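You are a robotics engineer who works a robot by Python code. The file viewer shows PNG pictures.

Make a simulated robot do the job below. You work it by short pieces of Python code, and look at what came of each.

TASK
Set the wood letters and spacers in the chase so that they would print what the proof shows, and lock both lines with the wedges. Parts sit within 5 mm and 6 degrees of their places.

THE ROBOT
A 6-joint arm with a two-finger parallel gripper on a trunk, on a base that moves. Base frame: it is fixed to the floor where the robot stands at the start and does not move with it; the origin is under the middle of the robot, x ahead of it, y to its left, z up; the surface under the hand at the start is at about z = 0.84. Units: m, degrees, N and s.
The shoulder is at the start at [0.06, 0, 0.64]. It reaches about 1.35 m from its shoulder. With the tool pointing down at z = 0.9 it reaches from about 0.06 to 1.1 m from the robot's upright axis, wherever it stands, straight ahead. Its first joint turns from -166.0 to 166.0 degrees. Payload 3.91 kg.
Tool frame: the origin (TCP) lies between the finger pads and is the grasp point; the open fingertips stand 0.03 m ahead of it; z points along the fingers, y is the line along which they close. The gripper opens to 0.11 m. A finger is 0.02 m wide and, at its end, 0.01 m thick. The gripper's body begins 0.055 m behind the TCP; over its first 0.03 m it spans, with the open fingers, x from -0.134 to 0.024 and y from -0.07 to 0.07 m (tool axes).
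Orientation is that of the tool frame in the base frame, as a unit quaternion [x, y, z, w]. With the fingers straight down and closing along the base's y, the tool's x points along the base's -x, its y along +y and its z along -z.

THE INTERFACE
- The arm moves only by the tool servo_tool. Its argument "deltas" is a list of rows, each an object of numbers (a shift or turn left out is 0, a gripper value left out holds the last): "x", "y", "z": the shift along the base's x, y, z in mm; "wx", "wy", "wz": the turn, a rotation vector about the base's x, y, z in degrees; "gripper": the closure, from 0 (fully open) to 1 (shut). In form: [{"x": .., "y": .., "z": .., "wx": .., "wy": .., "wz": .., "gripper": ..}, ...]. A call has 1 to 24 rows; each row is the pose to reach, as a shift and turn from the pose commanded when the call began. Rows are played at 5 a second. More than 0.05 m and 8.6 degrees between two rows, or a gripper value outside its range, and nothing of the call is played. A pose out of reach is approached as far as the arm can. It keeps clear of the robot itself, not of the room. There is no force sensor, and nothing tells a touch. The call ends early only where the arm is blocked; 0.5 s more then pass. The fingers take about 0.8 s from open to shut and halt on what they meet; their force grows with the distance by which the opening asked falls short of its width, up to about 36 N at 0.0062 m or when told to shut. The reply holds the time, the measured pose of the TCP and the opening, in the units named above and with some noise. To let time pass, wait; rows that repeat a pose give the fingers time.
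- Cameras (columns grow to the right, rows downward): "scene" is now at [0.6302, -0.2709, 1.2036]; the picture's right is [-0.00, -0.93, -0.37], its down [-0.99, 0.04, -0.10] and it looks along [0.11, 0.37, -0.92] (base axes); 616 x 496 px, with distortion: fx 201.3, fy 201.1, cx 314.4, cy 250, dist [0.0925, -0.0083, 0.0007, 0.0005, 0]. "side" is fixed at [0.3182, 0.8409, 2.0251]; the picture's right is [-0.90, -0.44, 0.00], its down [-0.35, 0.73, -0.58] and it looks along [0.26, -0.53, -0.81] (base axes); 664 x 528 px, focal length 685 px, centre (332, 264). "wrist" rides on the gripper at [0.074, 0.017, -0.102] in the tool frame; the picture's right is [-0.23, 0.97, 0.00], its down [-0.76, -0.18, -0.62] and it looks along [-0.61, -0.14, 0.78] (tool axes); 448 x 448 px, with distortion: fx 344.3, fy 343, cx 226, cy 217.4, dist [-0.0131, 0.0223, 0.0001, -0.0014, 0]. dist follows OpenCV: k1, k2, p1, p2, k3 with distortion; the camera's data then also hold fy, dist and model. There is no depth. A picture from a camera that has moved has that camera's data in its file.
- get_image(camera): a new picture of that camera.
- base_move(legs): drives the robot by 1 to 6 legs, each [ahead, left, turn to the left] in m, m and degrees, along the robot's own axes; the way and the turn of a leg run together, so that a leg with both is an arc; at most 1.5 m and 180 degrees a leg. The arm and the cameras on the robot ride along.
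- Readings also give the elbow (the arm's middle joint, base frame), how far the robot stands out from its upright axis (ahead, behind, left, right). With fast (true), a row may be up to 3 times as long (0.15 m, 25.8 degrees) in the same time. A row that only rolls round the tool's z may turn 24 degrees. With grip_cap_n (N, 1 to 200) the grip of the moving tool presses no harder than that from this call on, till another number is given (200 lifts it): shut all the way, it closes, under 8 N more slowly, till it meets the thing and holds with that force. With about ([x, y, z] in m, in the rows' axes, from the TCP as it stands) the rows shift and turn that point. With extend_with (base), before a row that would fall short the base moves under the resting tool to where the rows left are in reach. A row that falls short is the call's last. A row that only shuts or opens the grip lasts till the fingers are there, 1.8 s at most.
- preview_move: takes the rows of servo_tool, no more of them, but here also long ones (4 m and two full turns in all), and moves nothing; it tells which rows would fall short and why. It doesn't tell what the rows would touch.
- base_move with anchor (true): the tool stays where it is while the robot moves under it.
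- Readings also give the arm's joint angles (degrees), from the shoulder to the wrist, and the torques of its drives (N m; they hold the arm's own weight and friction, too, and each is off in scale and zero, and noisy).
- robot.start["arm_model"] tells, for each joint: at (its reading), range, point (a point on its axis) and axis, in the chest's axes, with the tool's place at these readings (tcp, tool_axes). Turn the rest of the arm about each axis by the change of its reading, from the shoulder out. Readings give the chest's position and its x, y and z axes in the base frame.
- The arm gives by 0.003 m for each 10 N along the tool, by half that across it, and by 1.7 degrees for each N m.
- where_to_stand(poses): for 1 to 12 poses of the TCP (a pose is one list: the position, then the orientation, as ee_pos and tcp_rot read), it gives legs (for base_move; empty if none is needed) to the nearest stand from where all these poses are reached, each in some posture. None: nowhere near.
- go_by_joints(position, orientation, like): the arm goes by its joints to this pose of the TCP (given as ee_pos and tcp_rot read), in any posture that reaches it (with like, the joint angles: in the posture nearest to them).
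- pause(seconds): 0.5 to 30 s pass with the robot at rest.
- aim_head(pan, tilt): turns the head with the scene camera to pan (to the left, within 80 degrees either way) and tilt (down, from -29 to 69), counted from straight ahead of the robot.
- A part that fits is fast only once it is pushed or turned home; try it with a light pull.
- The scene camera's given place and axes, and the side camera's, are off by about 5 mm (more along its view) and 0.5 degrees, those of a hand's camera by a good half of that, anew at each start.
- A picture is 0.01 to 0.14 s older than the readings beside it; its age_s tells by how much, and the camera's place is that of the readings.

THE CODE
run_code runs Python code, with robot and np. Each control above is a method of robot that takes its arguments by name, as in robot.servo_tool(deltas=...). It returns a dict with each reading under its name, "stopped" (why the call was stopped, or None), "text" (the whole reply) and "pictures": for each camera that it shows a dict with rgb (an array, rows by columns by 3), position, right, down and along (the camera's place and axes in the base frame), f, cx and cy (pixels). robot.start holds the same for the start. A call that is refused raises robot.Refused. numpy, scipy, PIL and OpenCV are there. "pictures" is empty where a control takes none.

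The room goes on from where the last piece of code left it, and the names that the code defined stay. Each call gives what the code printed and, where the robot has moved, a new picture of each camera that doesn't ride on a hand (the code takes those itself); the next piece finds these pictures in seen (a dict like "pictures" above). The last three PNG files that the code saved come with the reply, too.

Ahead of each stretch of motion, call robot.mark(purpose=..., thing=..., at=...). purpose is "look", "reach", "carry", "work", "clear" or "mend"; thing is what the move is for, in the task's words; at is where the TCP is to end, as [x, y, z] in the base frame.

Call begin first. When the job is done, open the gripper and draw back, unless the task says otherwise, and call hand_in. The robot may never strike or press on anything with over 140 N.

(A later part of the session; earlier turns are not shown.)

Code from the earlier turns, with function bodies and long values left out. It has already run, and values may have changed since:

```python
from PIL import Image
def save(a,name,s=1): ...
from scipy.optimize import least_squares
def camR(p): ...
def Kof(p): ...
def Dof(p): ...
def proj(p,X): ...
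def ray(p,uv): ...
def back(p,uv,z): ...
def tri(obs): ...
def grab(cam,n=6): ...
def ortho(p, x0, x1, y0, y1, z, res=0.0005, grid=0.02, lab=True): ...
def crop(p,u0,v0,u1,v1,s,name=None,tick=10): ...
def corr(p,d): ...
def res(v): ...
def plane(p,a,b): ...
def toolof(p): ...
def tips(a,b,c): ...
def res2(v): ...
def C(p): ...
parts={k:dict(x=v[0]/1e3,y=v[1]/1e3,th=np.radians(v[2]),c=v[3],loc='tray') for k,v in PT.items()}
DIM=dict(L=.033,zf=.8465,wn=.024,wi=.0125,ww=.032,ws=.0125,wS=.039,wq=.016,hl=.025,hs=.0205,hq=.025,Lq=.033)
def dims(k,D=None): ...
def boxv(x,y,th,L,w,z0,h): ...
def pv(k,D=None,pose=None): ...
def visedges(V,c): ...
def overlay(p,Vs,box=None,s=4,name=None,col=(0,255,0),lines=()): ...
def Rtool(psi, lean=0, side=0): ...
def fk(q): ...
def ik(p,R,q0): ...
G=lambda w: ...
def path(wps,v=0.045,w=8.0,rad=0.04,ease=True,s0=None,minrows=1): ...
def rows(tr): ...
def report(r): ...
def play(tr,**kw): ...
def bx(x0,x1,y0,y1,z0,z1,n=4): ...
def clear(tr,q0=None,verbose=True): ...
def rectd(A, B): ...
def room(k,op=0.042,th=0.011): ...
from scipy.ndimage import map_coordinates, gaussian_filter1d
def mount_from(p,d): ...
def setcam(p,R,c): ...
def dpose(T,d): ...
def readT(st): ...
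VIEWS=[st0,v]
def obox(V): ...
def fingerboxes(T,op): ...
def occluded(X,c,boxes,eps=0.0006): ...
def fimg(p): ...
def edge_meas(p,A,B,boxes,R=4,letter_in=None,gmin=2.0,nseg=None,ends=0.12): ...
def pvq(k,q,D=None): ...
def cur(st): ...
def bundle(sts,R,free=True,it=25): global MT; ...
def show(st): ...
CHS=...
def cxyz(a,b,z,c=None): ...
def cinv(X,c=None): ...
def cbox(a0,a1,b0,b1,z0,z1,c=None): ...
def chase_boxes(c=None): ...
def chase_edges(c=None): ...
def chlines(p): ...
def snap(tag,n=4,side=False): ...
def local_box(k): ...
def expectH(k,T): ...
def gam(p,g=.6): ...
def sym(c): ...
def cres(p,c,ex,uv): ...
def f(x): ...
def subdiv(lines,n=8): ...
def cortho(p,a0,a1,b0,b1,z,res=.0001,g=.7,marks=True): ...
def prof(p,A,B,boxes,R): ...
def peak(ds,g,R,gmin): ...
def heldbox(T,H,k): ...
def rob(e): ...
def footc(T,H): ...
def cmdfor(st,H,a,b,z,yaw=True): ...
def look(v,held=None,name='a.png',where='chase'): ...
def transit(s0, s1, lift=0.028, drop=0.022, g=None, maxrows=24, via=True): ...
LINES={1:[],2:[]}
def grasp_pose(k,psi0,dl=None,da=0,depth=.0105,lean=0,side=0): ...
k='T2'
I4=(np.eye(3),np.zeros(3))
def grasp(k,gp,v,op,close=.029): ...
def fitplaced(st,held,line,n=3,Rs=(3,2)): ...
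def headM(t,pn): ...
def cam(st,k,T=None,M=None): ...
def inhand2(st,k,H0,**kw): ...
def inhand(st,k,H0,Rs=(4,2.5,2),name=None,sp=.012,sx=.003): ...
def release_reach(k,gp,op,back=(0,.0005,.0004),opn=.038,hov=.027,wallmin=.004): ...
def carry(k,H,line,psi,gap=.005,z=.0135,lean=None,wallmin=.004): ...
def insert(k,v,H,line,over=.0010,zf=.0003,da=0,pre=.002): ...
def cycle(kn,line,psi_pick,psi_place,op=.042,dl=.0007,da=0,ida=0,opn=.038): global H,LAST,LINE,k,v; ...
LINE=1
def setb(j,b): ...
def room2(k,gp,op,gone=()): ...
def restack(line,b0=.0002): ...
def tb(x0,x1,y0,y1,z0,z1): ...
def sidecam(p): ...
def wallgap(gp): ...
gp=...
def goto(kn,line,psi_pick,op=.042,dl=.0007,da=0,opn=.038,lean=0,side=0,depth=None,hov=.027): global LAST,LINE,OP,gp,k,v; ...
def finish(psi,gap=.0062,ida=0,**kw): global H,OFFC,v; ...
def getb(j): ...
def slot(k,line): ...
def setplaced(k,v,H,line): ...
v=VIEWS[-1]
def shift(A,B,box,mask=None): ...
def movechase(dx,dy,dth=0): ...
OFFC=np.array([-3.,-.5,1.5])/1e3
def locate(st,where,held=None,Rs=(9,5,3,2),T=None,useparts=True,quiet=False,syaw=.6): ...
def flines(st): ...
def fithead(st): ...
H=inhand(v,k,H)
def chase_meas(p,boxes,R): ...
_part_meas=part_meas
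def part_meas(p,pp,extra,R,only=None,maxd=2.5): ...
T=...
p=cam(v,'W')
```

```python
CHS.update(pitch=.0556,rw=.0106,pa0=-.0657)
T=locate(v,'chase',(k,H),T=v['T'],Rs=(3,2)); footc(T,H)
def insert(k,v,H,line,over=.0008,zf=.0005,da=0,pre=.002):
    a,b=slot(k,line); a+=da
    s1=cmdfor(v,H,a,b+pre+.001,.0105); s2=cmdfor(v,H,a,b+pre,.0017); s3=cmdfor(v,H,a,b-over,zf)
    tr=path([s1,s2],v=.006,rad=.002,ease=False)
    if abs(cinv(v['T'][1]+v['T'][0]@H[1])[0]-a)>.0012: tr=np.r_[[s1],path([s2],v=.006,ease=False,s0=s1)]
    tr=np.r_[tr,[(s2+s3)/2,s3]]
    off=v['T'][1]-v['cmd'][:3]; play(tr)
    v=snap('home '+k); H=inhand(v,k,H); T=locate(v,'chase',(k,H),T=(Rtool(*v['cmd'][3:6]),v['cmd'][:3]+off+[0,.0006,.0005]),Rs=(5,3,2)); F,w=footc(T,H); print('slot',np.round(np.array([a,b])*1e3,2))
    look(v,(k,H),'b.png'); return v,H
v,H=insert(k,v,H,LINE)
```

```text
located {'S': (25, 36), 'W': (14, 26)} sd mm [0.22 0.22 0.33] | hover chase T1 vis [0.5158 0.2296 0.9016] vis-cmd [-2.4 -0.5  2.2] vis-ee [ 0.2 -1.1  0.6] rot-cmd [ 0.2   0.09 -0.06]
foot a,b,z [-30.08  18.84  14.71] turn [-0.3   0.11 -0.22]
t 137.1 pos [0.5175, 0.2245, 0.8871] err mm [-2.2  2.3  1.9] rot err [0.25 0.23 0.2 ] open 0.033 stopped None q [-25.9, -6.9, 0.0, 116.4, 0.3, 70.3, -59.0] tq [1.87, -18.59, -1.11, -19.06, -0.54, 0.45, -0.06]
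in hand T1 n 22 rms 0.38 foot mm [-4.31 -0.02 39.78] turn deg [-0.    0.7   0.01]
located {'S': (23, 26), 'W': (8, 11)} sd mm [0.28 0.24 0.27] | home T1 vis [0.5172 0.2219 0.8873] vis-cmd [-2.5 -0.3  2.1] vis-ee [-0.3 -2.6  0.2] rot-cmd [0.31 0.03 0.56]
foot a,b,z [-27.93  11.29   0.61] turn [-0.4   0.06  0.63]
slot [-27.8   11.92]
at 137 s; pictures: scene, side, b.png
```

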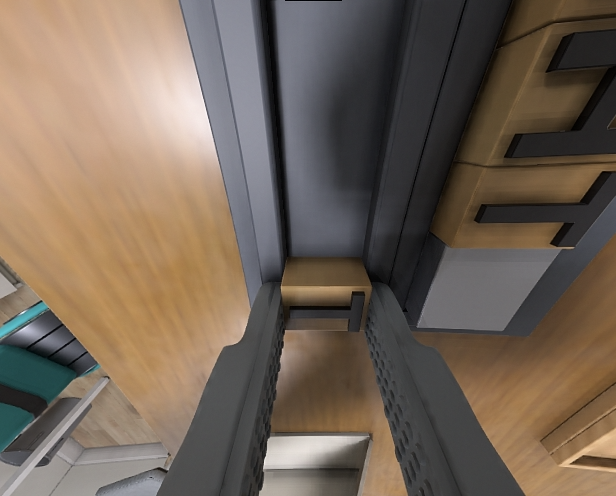

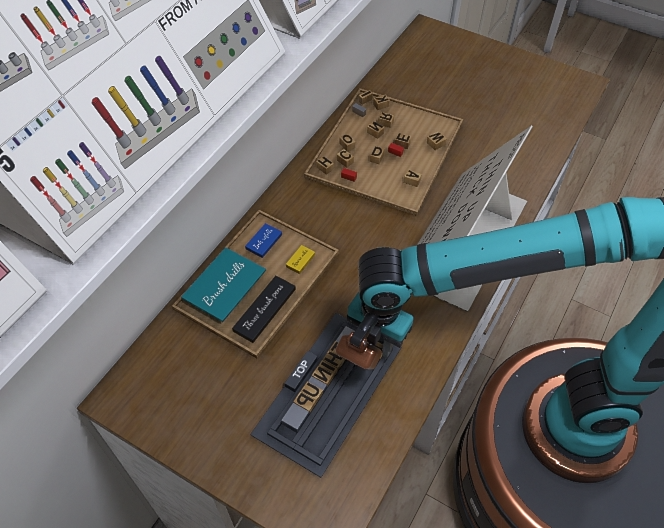

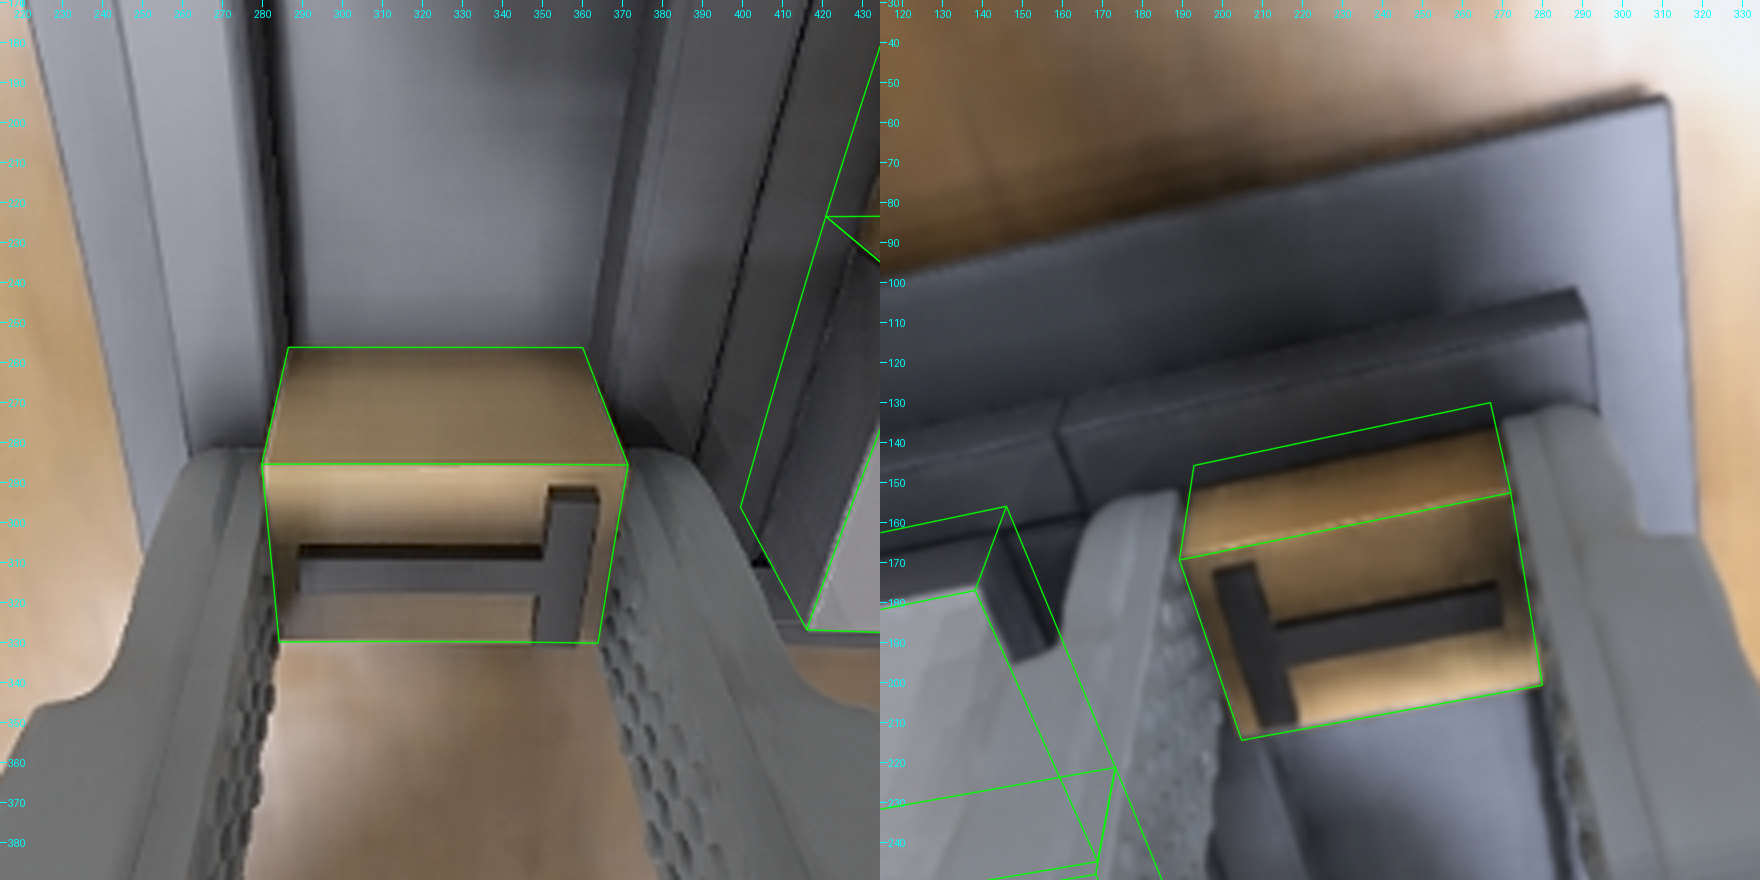

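```python
OFFC=np.array([-2.5,-.6,1.5])/1e3; OFFT=np.array([-3,-.5,2.3])/1e3
goto('H2',2,69,op=.043,dl=.0007,opn=.040)
finish(84.4)
```

```text
line 2 [('T1', np.float64(11.9))]
H2 [(12.9, 'q1', 4.8), (27.6, 'C', 4.8)] [ 0.8162 -0.1687  0.8896 69.2462  0.      0.    ]
14 rows {'wall body': 0.015, 'card hand': 0.071, 'low': 0.034, 'wall head': 0.011, 'wall cam': 0.093, 'wall neck': 0.031, 'wall fing': 0.034, 'card fing': 0.071, 'card arm': 0.084, 'wall wrist': 0.018} j7 -82.0 -59.0 j5 0.0 0.0 j6 72.0 81.0
t 137.9 pos [0.5168, 0.222, 0.8893] err mm [-2.9 -0.7  3.7] rot err [-0.23  0.25  0.28] open 0.0401 stopped None q [-26.1, -6.8, 0.0, 116.4, -0.1, 70.6, -58.7] tq [0.01, -17.94, -1.19, -20.65, -0.03, 0.09, -0.09]
t 142.0 pos [0.8157, -0.1693, 0.9157] err mm [-3.5 -1.1  1.4] rot err [ 0.22 -0.12 -0.02] open 0.0432 stopped None q [12.6, 17.6, 0.0, 84.1, 0.2, 78.0, -81.8] tq [0.48, -44.33, -1.09, -19.8, 0.06, 0.0, -0.17]
located {'S': (74, 86), 'W': (8, 12)} sd mm [0.14 0.31 0.37] | hover H2 vis [ 0.8145 -0.168   0.9168] vis-cmd [-4.7  0.3  2.5] vis-ee [-1.2  1.3  1.1] rot-cmd [ 0.15 -0.24 -0.05]
t 143.8 pos [0.817, -0.1693, 0.8874] err mm [-3.8 -0.3  0.4] rot err [ 0.32 -0.06 -0.07] open 0.0331 stopped None q [12.7, 18.3, 0.0, 86.1, 0.3, 75.4, -81.9] tq [-0.79, -44.87, -0.81, -20.42, 0.1, 0.1, -0.07]
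in hand H2 n 25 rms 0.67 foot mm [-0.72  0.06 39.81] turn deg [ 0.01 -0.59  0.  ]
15 rows {'wall body': 0.013, 'card hand': 0.088, 'low': 0.027, 'wall head': 0.009, 'wall cam': 0.091, 'wall neck': 0.029, 'wall fing': 0.032, 'card fing': 0.083, 'card arm': 0.082, 'wall wrist': 0.016} j7 -82.0 -56.0 j5 0.0 0.0 j6 71.0 81.0
t 148.0 pos [0.5194, 0.2563, 0.8989] err mm [-3.7 -0.5  0.2] rot err [ 0.16 -0.01 -0.22] open 0.0332 stopped None q [-29.2, -5.5, 0.0, 113.8, 0.0, 71.5, -55.1] tq [1.03, -19.04, -0.07, -19.62, 0.12, -0.05, -0.21]
in hand H2 n 32 rms 0.5 foot mm [-2.69  0.   40.  ] turn deg [-0.   -0.86 -0.01]
located {'S': (39, 45), 'W': (24, 36)} sd mm [0.15 0.16 0.26] | hover chase H2 vis [0.5188 0.2556 0.8997] vis-cmd [-4.3 -1.3  1. ] vis-ee [-0.6 -0.7  0.8] rot-cmd [ 0.15 -0.14 -0.06]
foot a,b,z [-29.37  43.25  12.77] turn [ 1.02 -0.12 -0.04]
slot [-27.8   35.78]
t 149.1 pos [0.5213, 0.2498, 0.8881] err mm [-2.6  1.4  1.7] rot err [ 0.25  0.23 -0.34] open 0.0332 stopped None q [-28.3, -5.3, 0.0, 114.9, 0.3, 70.4, -56.0] tq [4.17, -17.62, -0.57, -18.98, -1.19, -0.39, -0.16]
in hand H2 n 25 rms 0.57 foot mm [-2.67  0.03 40.01] turn deg [ 0.   -0.18 -0.01]
located {'S': (29, 37), 'W': (19, 31)} sd mm [0.14 0.15 0.27] | home H2 vis [0.52   0.2488 0.8882] vis-cmd [-3.9  0.4  1.8] vis-ee [-1.3 -1.   0.1] rot-cmd [ 0.24  0.21 -0.15]
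foot a,b,z [-27.81  36.63   1.3 ] turn [ 0.4   0.23 -0.09]
slot [-27.8   35.78]
at 149 s; pictures: scene, side, a.png, c.png, b.png
```

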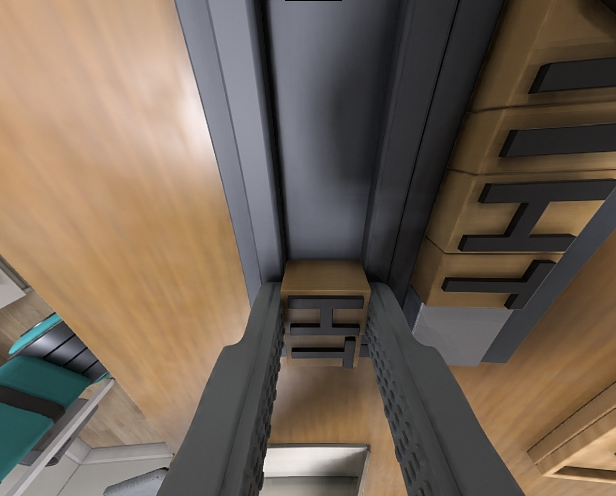

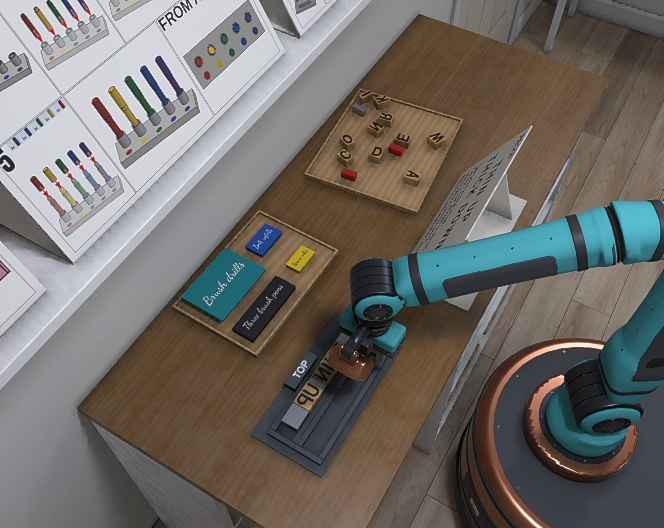

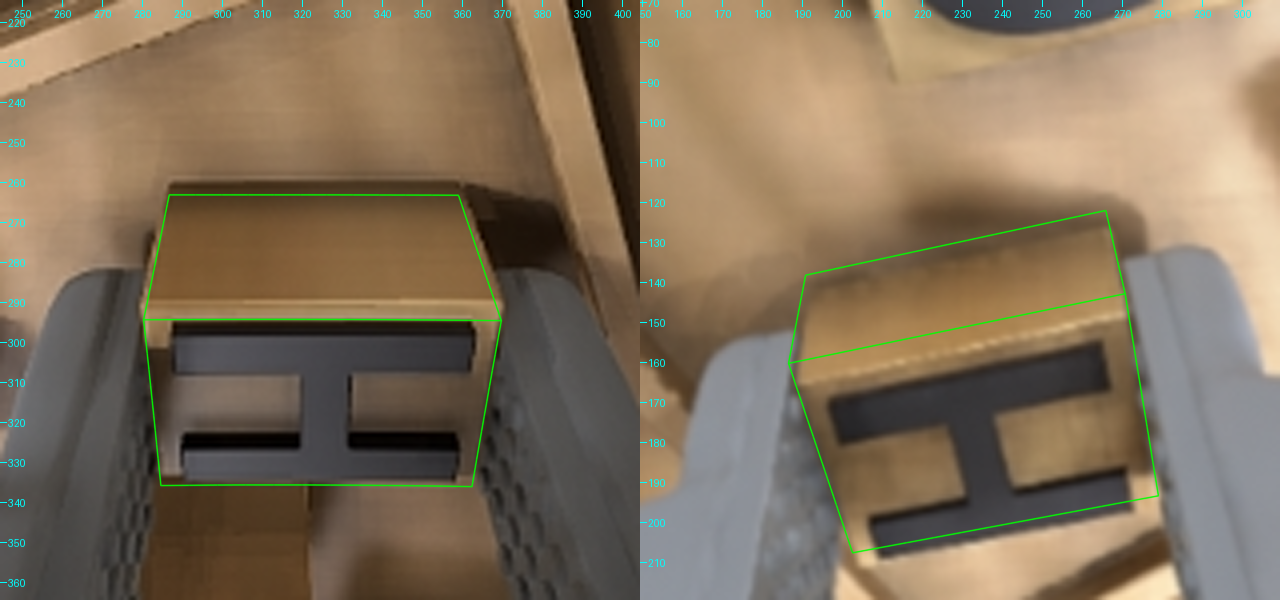

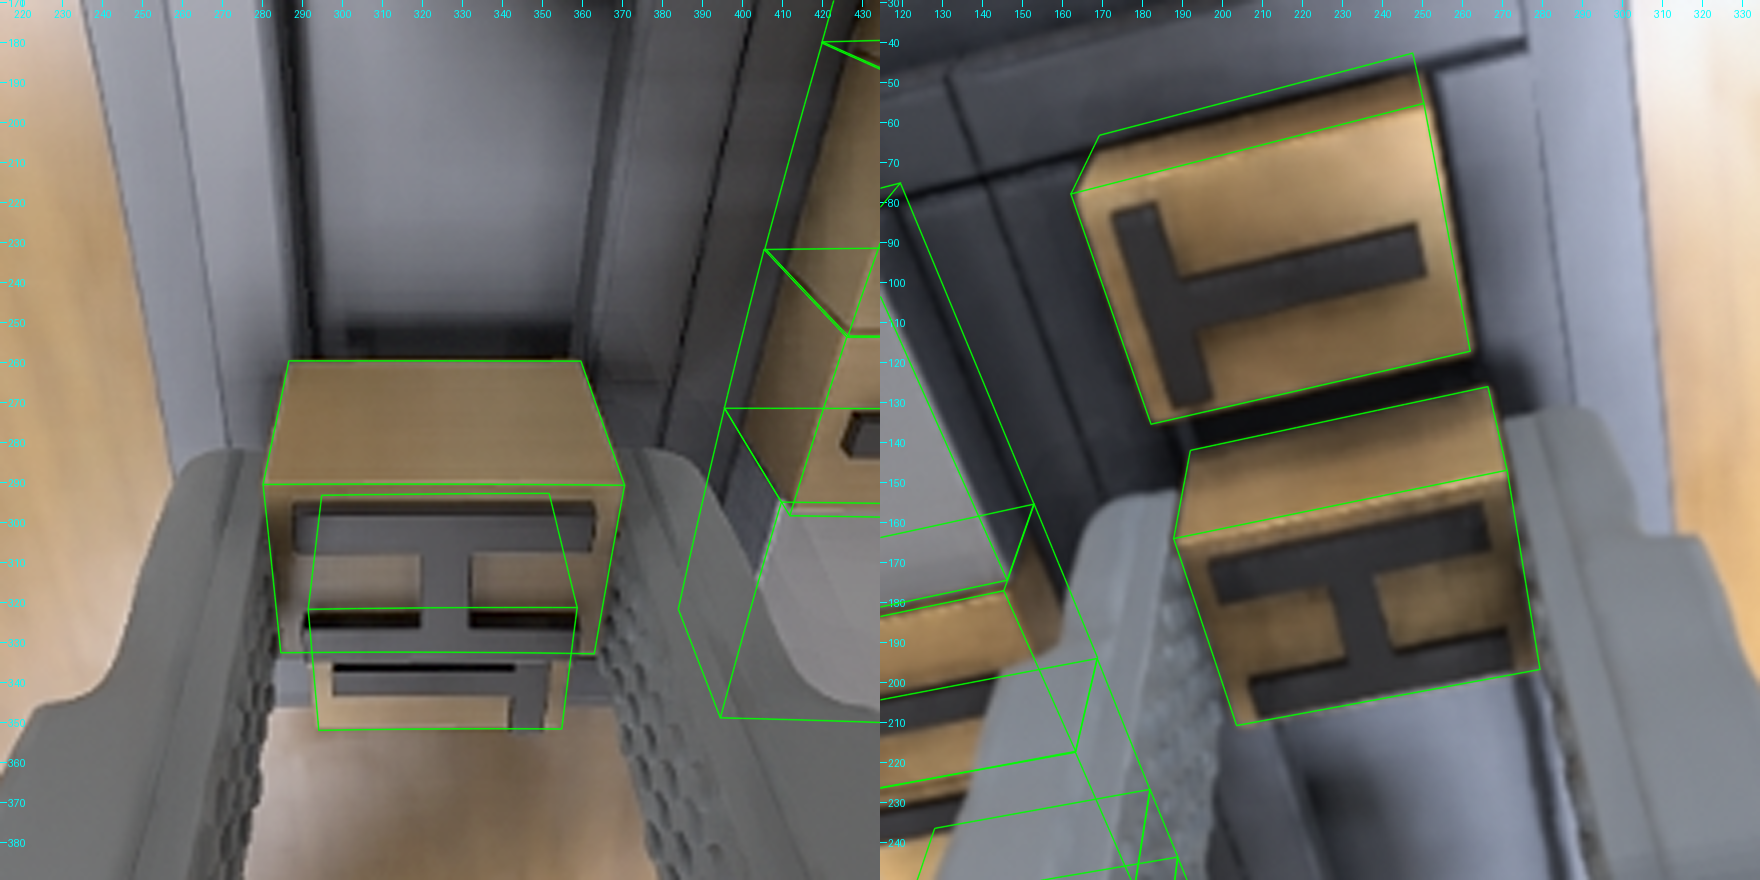

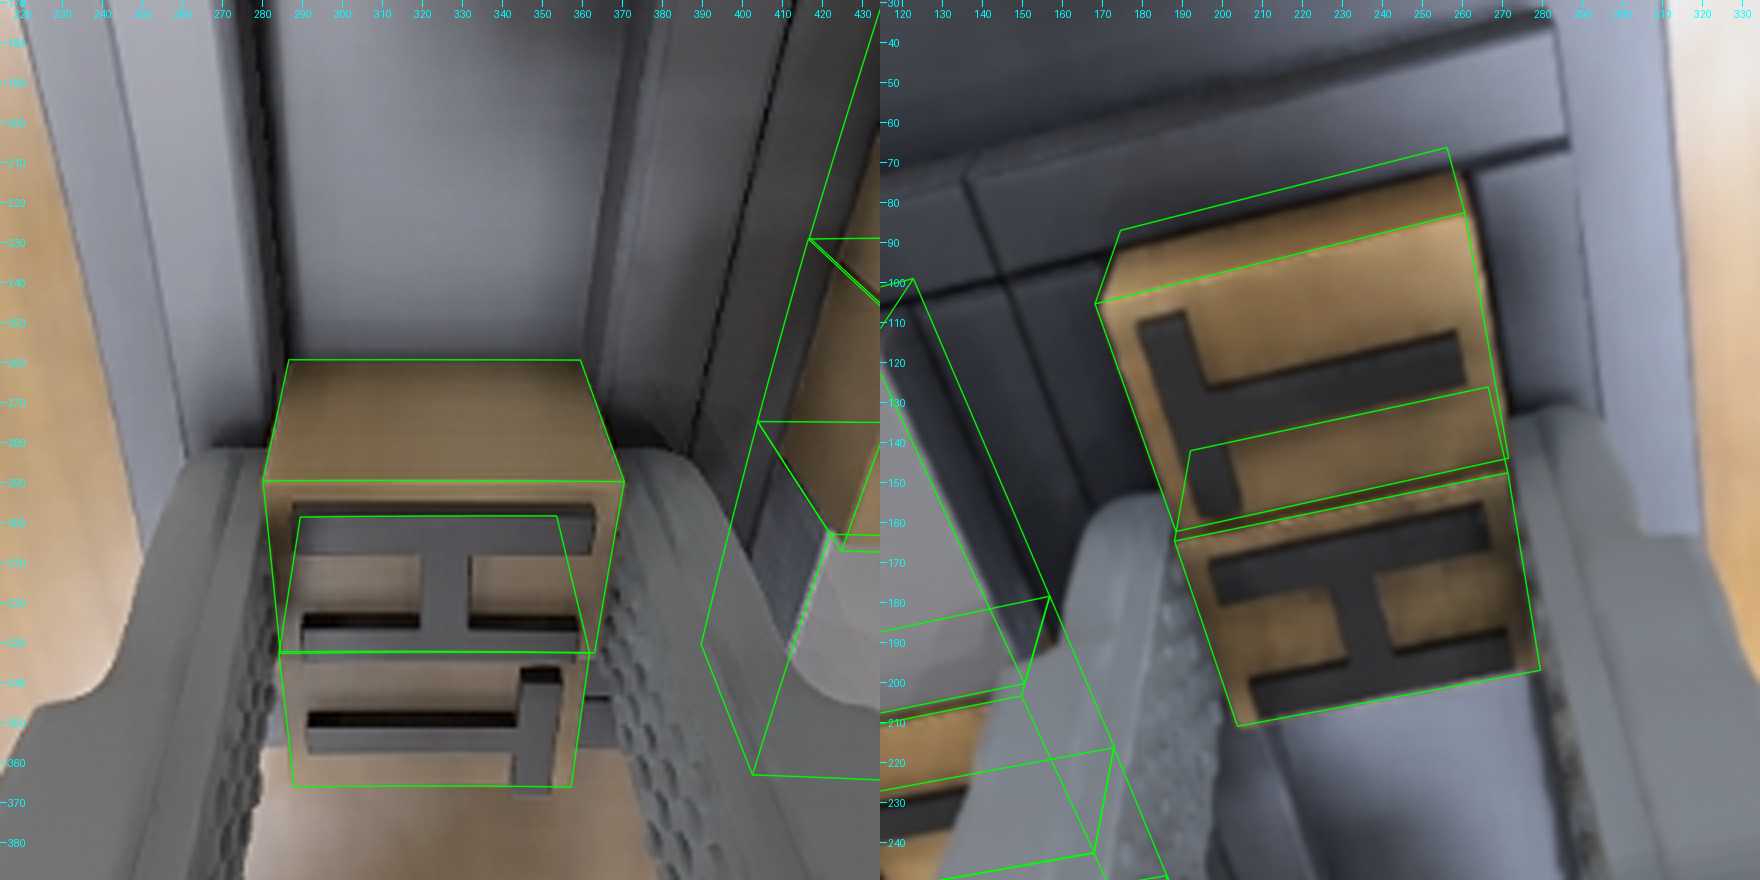

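```python
def room3(k,gp,op,ztop=.0225):
    R=Rtool(*gp[3:6]); out=[]
    for sg in(1,-1):
        X=bx(-.0102,.0102,sg*op/2,sg*(op/2+.0103),-.01,.03,14)@R.T+gp[:3]; X=X[X[:,2]<DIM['zf']+ztop]
        def d(j):
            c,A,h=obox(pv(j)); return np.linalg.norm(np.maximum(abs((X-c)@A)[:,:2]-h[:2],0),axis=1).min()
        out.append(min((round(float(d(j))*1e3,1),j) for j in parts if j!=k and parts[j]['loc']=='tray'))
    return out,'lowest',round((X[:,2].min()-DIM['zf'])*1e3,1)
g_=grasp_pose('I2',-29,dl=0,lean=-36,depth=.0158); print(room3('I2',g_,.042),wallgap(g_))
g_=grasp_pose('K',-40,dl=.003,lean=-22,depth=.0138); print(room3('K',g_,.042),wallgap(g_))
inhand.__defaults__=((7,4,2.5,2),None,.012,.004)
release_reach.__defaults__=((0,.0012,.0004),.038,.027,.004)
```

```text
([(5.0, 'n2'), (7.5, 'K')], 'lowest', np.float64(9.8)) ({'body': 50, 'head': 7, 'cam': 138, 'neck': 82, 'fing': 38, 'wrist': 109}, array([29., 16.,  0., 94.,  0., 34., -1.]))
([(11.7, 'I2'), (35.3, 'I2')], 'lowest', np.float64(10.0)) ({'body': 60, 'head': 15, 'cam': 146, 'neck': 81, 'fing': 64, 'wrist': 95}, array([29., 17.,  0., 89., -5., 52., 13.]))
at 149 s; pictures: none, as the robot has not moved
```

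```python
OFFT=np.array([-3,0,2.4])/1e3
goto('I2',2,-29,op=.041,dl=0,opn=.040,lean=-37,depth=.0158,hov=.024)
print(v['r']['stands out'],(v['T'][1]-gp[:3])*1e3)
```

```text
line 2 [('T1', np.float64(11.9)), ('H2', np.float64(36.6))]
I2 [(8.1, 'n2', 3.8), (16.5, 'K', 3.8)] [  0.8112  -0.4156   0.8888 -28.71   -37.       0.    ]
19 rows {'wall body': 0.048, 'card hand': 0.058, 'low': 0.031, 'wall head': 0.006, 'wall cam': 0.136, 'wall neck': 0.082, 'wall fing': 0.036, 'card fing': 0.076, 'card arm': 0.067, 'wall wrist': 0.114} j7 -56.0 -0.0 j5 0.0 14.0 j6 35.0 76.0
t 150.0 pos [0.5214, 0.2498, 0.8881] err mm [-2.6  0.2  1.3] rot err [0.25 0.07 0.14] open 0.0402 stopped None q [-28.5, -5.4, 0.0, 115.0, 0.2, 70.3, -56.3] tq [0.54, -19.22, -0.34, -20.72, 0.11, -0.1, -0.17]
t 154.9 pos [0.8109, -0.4152, 0.9132] err mm [-3.3  0.4  2.8] rot err [-0.06  0.07  0.11] open 0.0408 stopped None q [29.0, 14.7, 0.0, 92.8, 0.4, 35.3, -0.7] tq [-0.49, -41.24, -0.07, -21.38, -0.13, -0.78, -0.07]
located {'S': (33, 34), 'W': (30, 33)} sd mm [0.17 0.15 0.12] | hover I2 vis [ 0.8103 -0.4154  0.9137] vis-cmd [-3.9  0.2  3.3] vis-ee [-0.6 -0.2  0.5] rot-cmd [-0.03  0.08  0.2 ]
[0.864, 0.305, 0.305, 0.467] [-0.8805  0.2175 24.8614]
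at 155 s; pictures: scene, side, c.png
```

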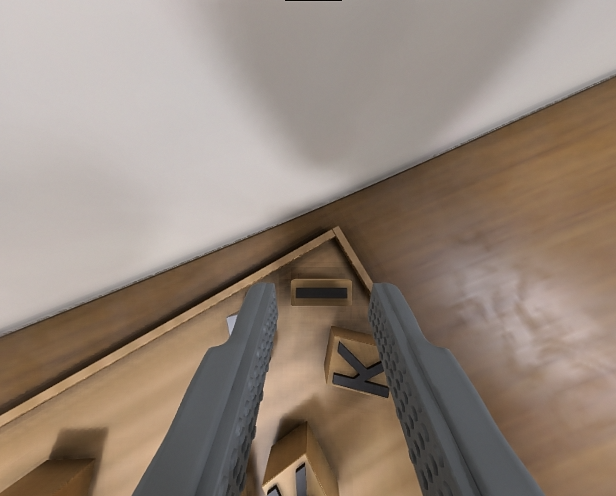

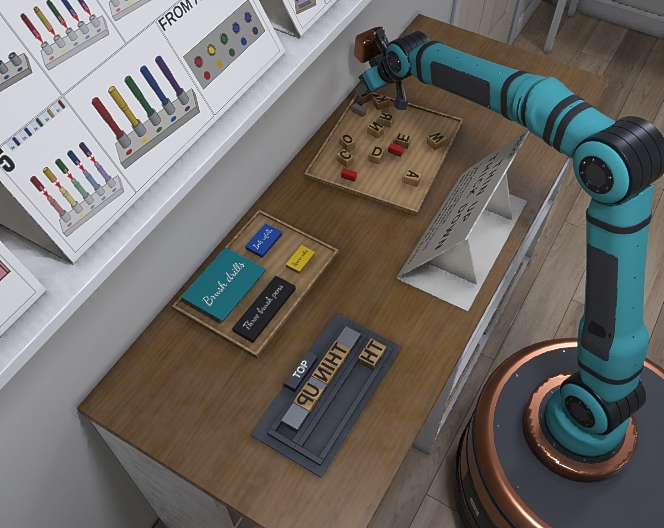

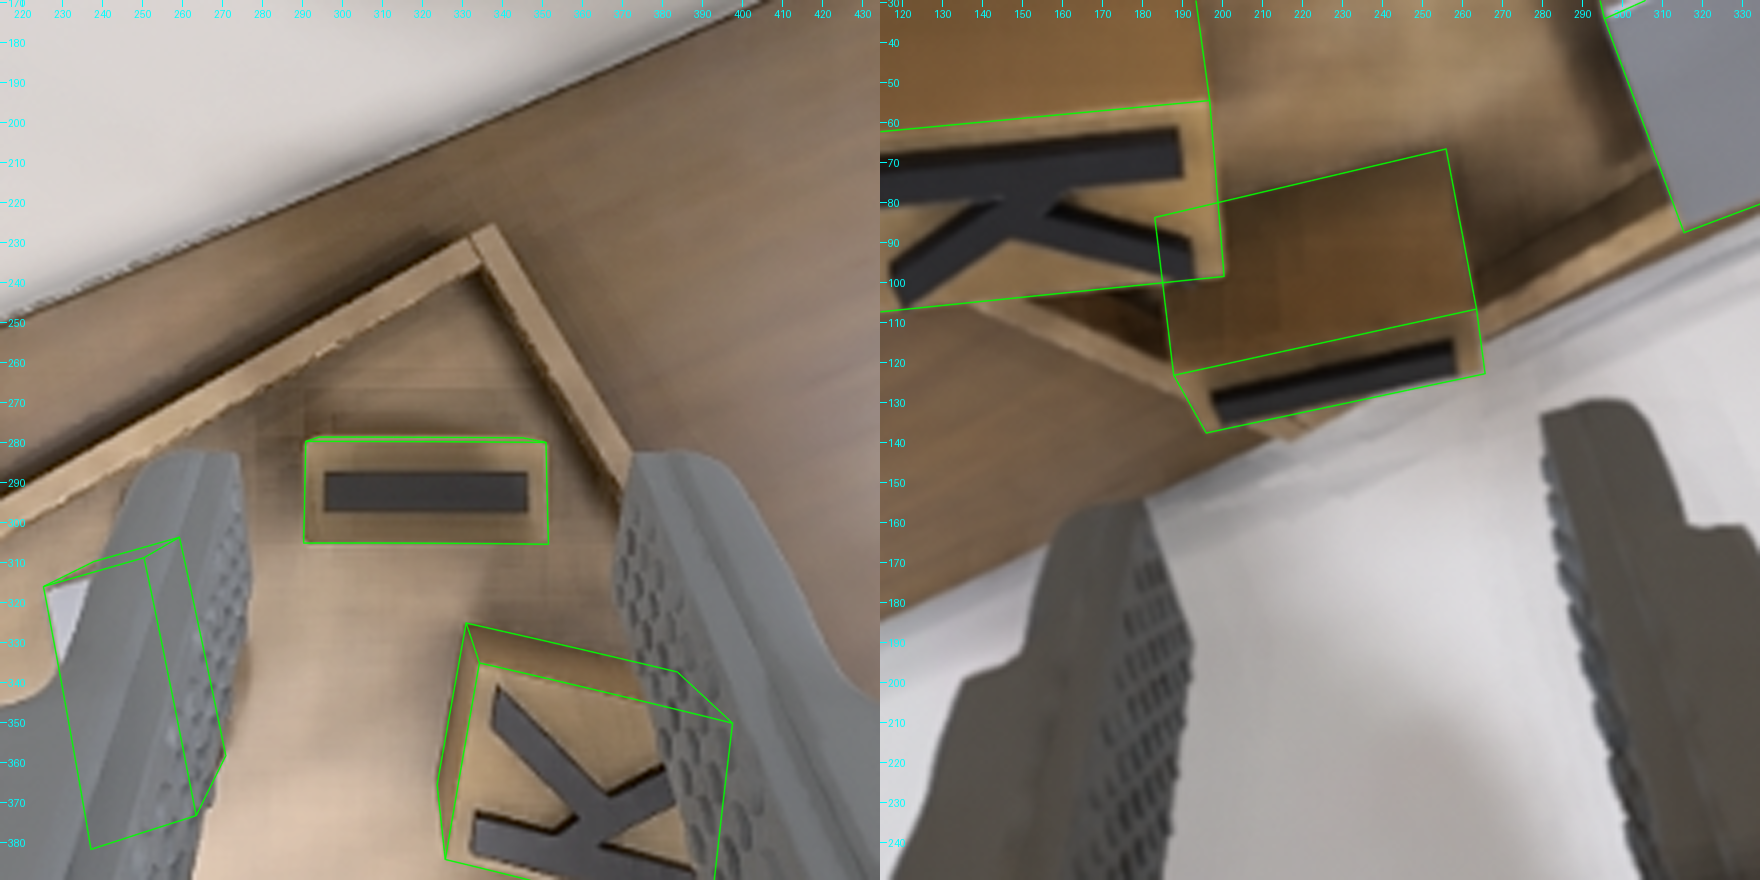

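```python
v,H=grasp(k,gp,v,OP); assert .031<v['open']<.035
OFFC=np.array([-3.5,-1.5,1.2])/1e3
v,H=carry(k,H,LINE,-95.5,gap=.0068,wallmin=.003)
```

```text
t 156.9 pos [0.813, -0.4149, 0.8878] err mm [-2.1  1.   2.2] rot err [-0.07 -0.11 -0.19] open 0.033 stopped None q [28.9, 15.3, 0.0, 94.9, -0.3, 32.4, 0.4] tq [0.38, -41.73, -0.64, -20.15, -0.03, -0.68, -0.1]
in hand I2 n 27 rms 0.66 foot mm [ 7.76  0.12 42.93] turn deg [ 0.02 36.8   0.  ]
20 rows {'wall body': 0.047, 'card hand': 0.081, 'low': 0.019, 'wall head': 0.005, 'wall cam': 0.135, 'wall neck': 0.081, 'wall fing': 0.035, 'card fing': 0.065, 'card arm': 0.057, 'wall wrist': 0.113} j7 0.0 140.0 j5 -39.0 -0.0 j6 35.0 100.0
t 161.9 pos [0.5239, 0.2972, 0.9004] err mm [-3.8 -0.2  2.3] rot err [-0.16 -0.08  0.09] open 0.033 stopped None q [-41.6, 5.8, 0.0, 105.9, -24.7, 96.3, 140.4] tq [0.37, -30.83, -0.41, -18.81, -0.74, 0.57, -0.14]
in hand I2 n 31 rms 0.66 foot mm [ 7.98  0.14 43.03] turn deg [ 0.01 36.98 -0.01]
located {'S': (53, 62), 'W': (31, 40)} sd mm [0.15 0.19 0.18] | hover chase I2 vis [0.5249 0.2964 0.8993] vis-cmd [-2.9 -1.   1.1] vis-ee [ 1.  -0.8 -1.1] rot-cmd [-0.17 -0.04  0.06]
foot a,b,z [-27.14  62.    13.28] turn [-0.18 -0.05  0.07]
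slot [-27.8   54.62]
at 162 s; pictures: scene, side, a.png, c.png
```

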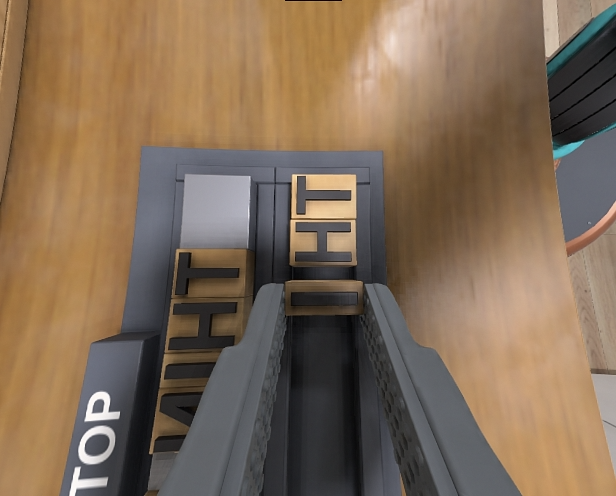

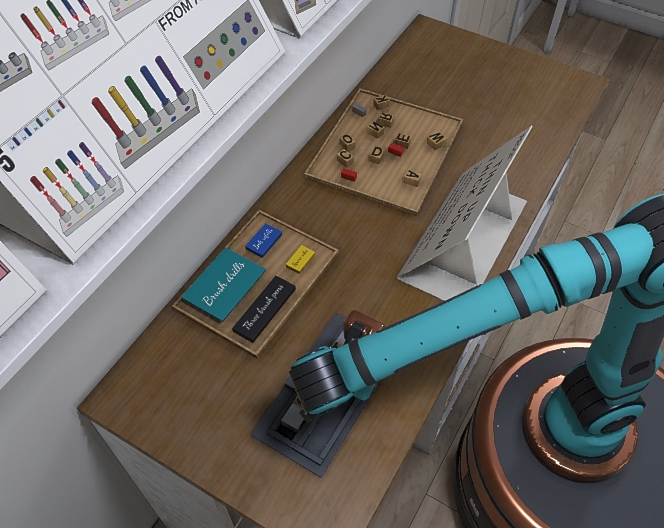

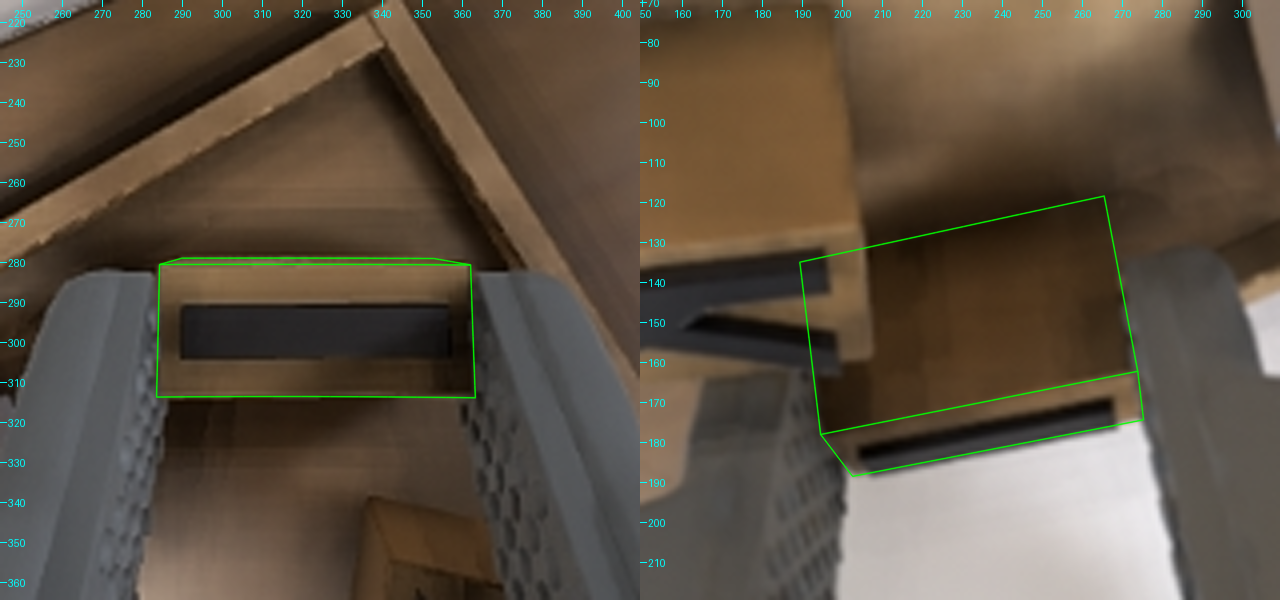

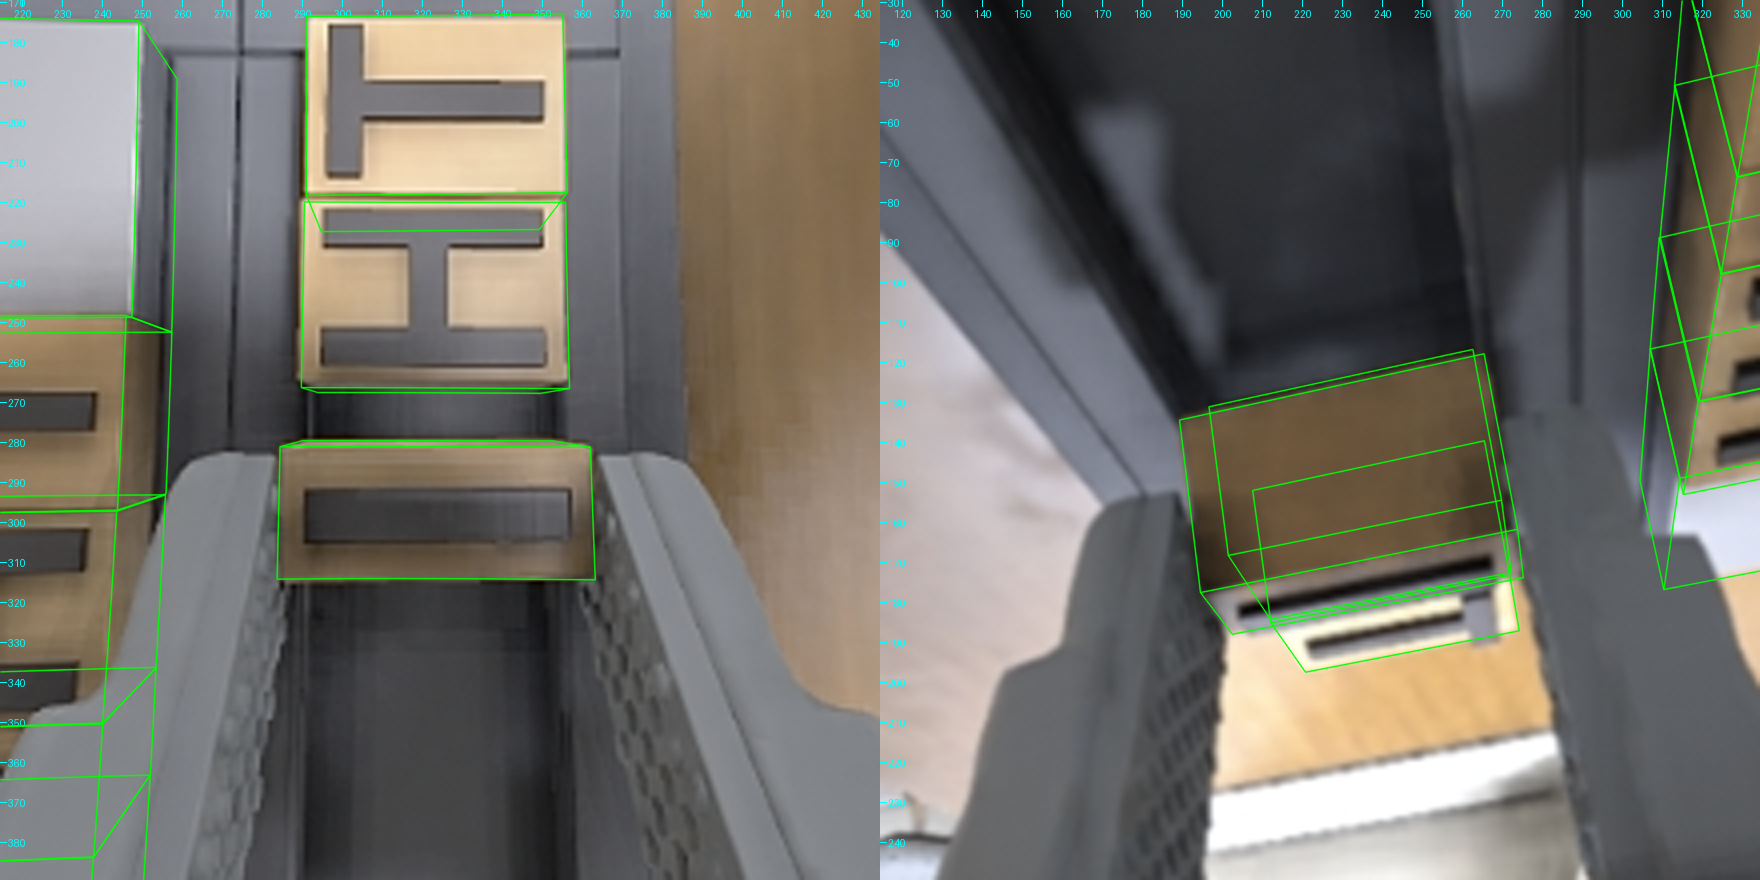

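```python
setb('H2',.0361)
v,H=insert(k,v,H,LINE,over=.0006)
```

```text
t 163.2 pos [0.523, 0.2899, 0.8875] err mm [-3.3  0.4  2.1] rot err [-0.06 -0.13  0.27] open 0.033 stopped None q [-41.1, 5.7, 0.0, 107.5, -24.8, 94.8, 140.6] tq [1.36, -30.98, -0.51, -18.39, -0.76, 0.82, -0.09]
in hand I2 n 14 rms 0.35 foot mm [ 8.18  0.01 42.81] turn deg [-0.   37.25 -0.  ]
located {'S': (48, 56), 'W': (25, 31)} sd mm [0.14 0.21 0.19] | home I2 vis [0.5231 0.2892 0.8867] vis-cmd [-3.3 -0.3  1.4] vis-ee [ 0.1 -0.7 -0.8] rot-cmd [-0.2  -0.28  0.41]
foot a,b,z [-28.12  55.     0.81] turn [ 0.08 -0.3   0.35]
slot [-27.8   54.62]
at 163 s; pictures: scene, side, b.png
```

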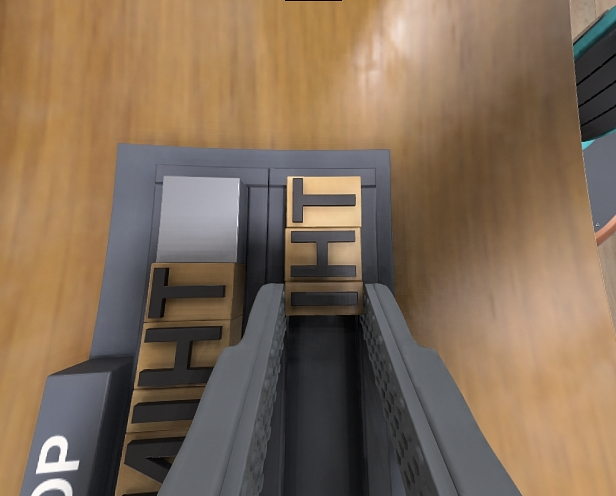

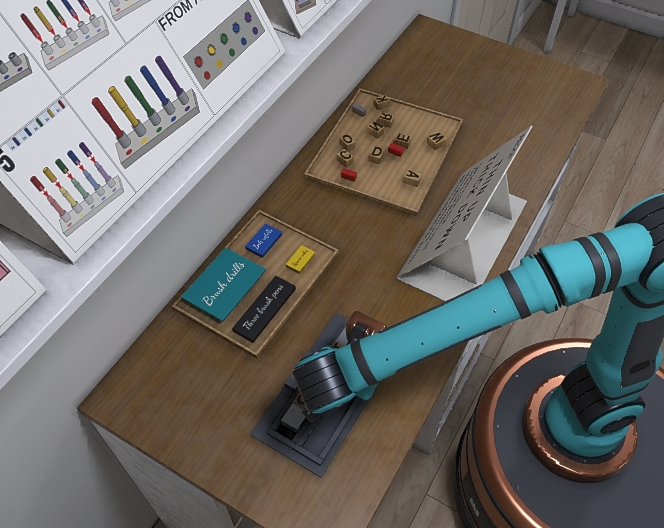

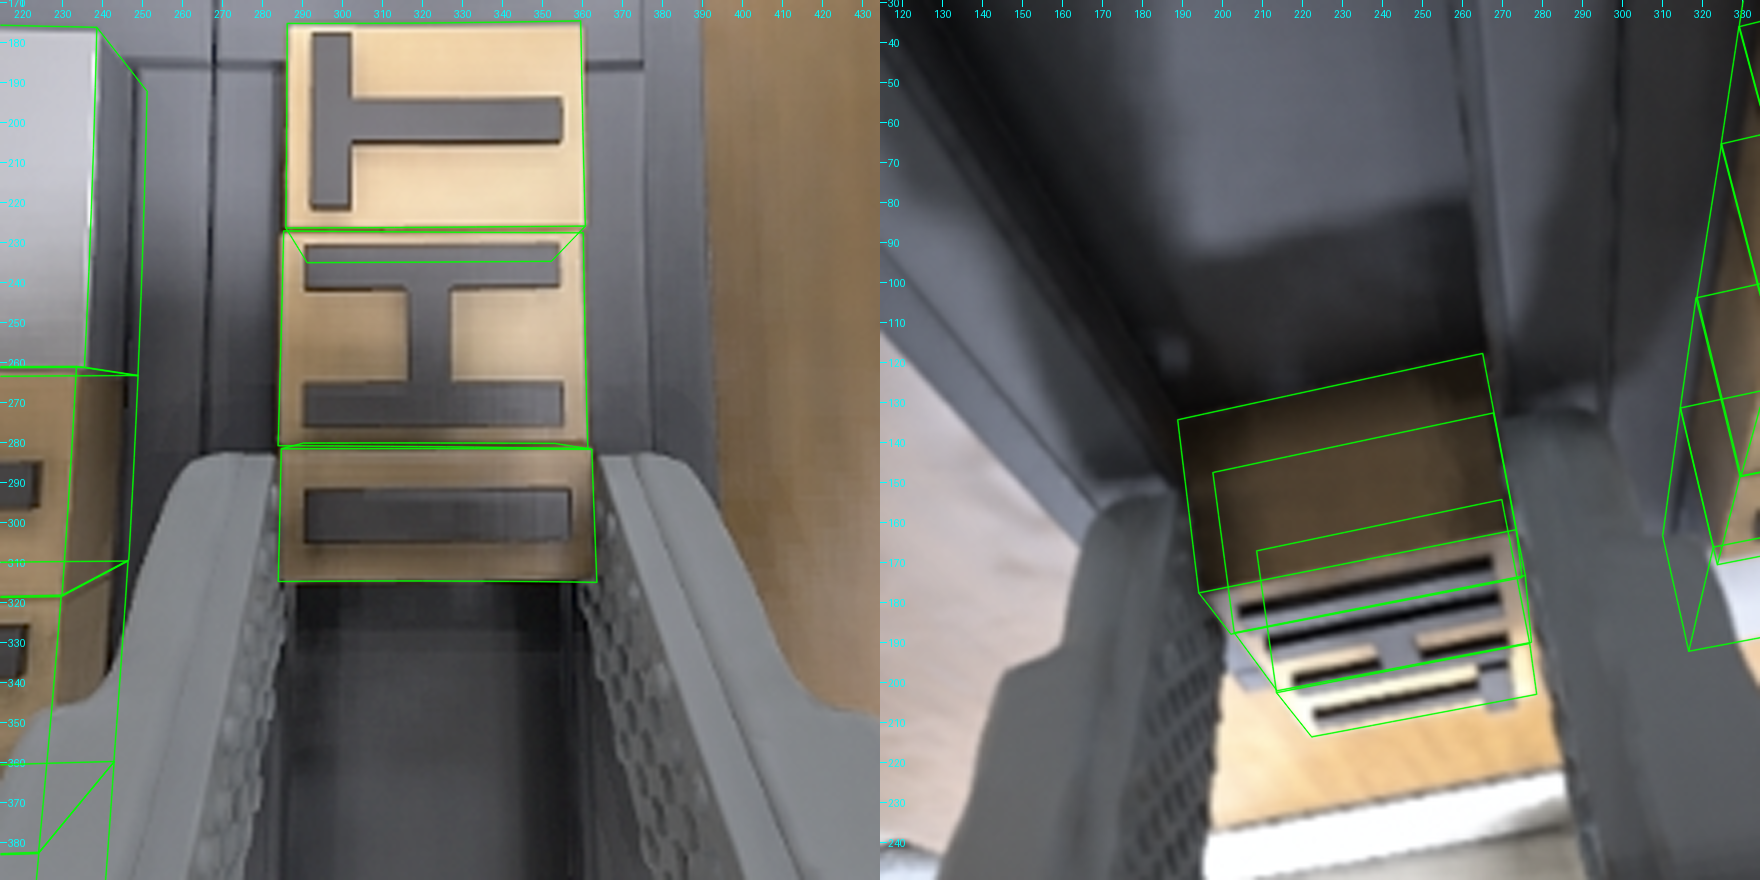

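```python
release_reach.__defaults__=((0,.0004,.0004),.038,.027,.004)
OFFC=np.array([-3.5,-1.,1.2])/1e3; OFFT=np.array([-3.3,-.3,2.4])/1e3
goto('C',2,-110,op=.044,dl=.0012,opn=.040)
Image.open('c.png').save('d.png')
finish(84.5)
```

```text
line 2 [('T1', np.float64(11.9)), ('H2', np.float64(36.1)), ('I2', np.float64(55.0))]
C [(14.7, 'O', 5.3), (16.5, 'q1', 5.3)] [   0.7832   -0.2107    0.8896 -109.7759    0.        0.    ]
16 rows {'wall body': 0.044, 'card hand': 0.094, 'low': 0.026, 'wall head': 0.084, 'wall cam': 0.05, 'wall neck': 0.06, 'wall fing': 0.063, 'card fing': 0.07, 'card arm': 0.089, 'wall wrist': 0.047} j7 94.0 140.0 j5 -25.0 0.0 j6 77.0 99.0
t 164.0 pos [0.5241, 0.2905, 0.8873] err mm [-2.3  0.6  1.5] rot err [-0.08 -0.11 -0.17] open 0.0398 stopped None q [-41.1, 5.7, 0.0, 107.4, -24.6, 95.1, 140.9] tq [0.12, -29.95, -1.42, -18.97, -0.76, 0.77, -0.17]
t 168.4 pos [0.7825, -0.2108, 0.9152] err mm [-4.  -0.4  1. ] rot err [0.03 0.16 0.15] open 0.0439 stopped None q [16.3, 15.7, 0.0, 86.8, 0.0, 77.5, 93.3] tq [0.23, -41.11, -0.73, -20.36, -0.23, 0.07, -0.02]
located {'S': (41, 48), 'W': (40, 43)} sd mm [0.14 0.16 0.18] | hover C vis [ 0.7813 -0.2127  0.9173] vis-cmd [-5.2 -2.3  3.1] vis-ee [-1.2 -1.9  2.1] rot-cmd [0.12 0.22 0.24]
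t 170.2 pos [0.7831, -0.2071, 0.8885] err mm [-5.3  1.3  2. ] rot err [ 0.13 -0.19 -0.09] open 0.0332 stopped None q [16.1, 16.1, 0.0, 89.3, 0.1, 74.3, 94.0] tq [-0.13, -41.28, -0.54, -20.49, -0.1, 0.03, -0.1]
in hand C n 33 rms 0.51 foot mm [ 1.1   0.1  38.88] turn deg [ 0.02 -0.31 -0.  ]
24 rows {'wall body': 0.042, 'card hand': 0.089, 'low': 0.026, 'wall head': 0.083, 'wall cam': 0.048, 'wall neck': 0.058, 'wall fing': 0.061, 'card fing': 0.096, 'card arm': 0.087, 'wall wrist': 0.045} j7 -52.0 94.0 j5 0.0 0.0 j6 71.0 80.0
t 176.3 pos [0.5265, 0.2961, 0.899] err mm [-1.4 -0.5  0.9] rot err [ 0.08 -0.08 -0.06] open 0.0332 stopped None q [-32.5, -3.0, 0.0, 111.4, 0.0, 71.4, -51.9] tq [0.15, -22.57, -0.38, -20.1, -0.02, 0.01, -0.21]
in hand C n 31 rms 0.55 foot mm [ 1.11  0.06 39.2 ] turn deg [ 0.01 -0.63  0.  ]
located {'S': (49, 55), 'W': (28, 35)} sd mm [0.13 0.17 0.18] | hover chase C vis [0.5254 0.2951 0.8988] vis-cmd [-2.6 -1.5  0.7] vis-ee [-1.1 -1.  -0.2] rot-cmd [ 0.1  -0.25 -0.06]
foot a,b,z [-26.62  79.37  12.7 ] turn [ 0.76 -0.25 -0.06]
slot [-27.8   73.47]
t 177.5 pos [0.5243, 0.2913, 0.8869] err mm [-1.8  1.3  1. ] rot err [ 0.08 -0.08 -0.12] open 0.0332 stopped None q [-32.2, -3.2, 0.0, 112.8, 0.0, 70.1, -52.3] tq [0.64, -23.0, -0.62, -19.84, 0.12, 0.08, -0.1]
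in hand C n 28 rms 0.6 foot mm [ 0.94  0.03 38.96] turn deg [ 0.01 -0.56 -0.01]
located {'S': (46, 55), 'W': (23, 33)} sd mm [0.1  0.14 0.15] | home C vis [0.5232 0.2894 0.8869] vis-cmd [-2.9 -0.6  1. ] vis-ee [-1.1 -1.9 -0. ] rot-cmd [ 0.13 -0.34 -0.08]
foot a,b,z [-28.14  73.76   1.05] turn [ 0.72 -0.33 -0.01]
slot [-27.8   73.47]
at 177 s; pictures: scene, side, a.png, c.png, b.png
```

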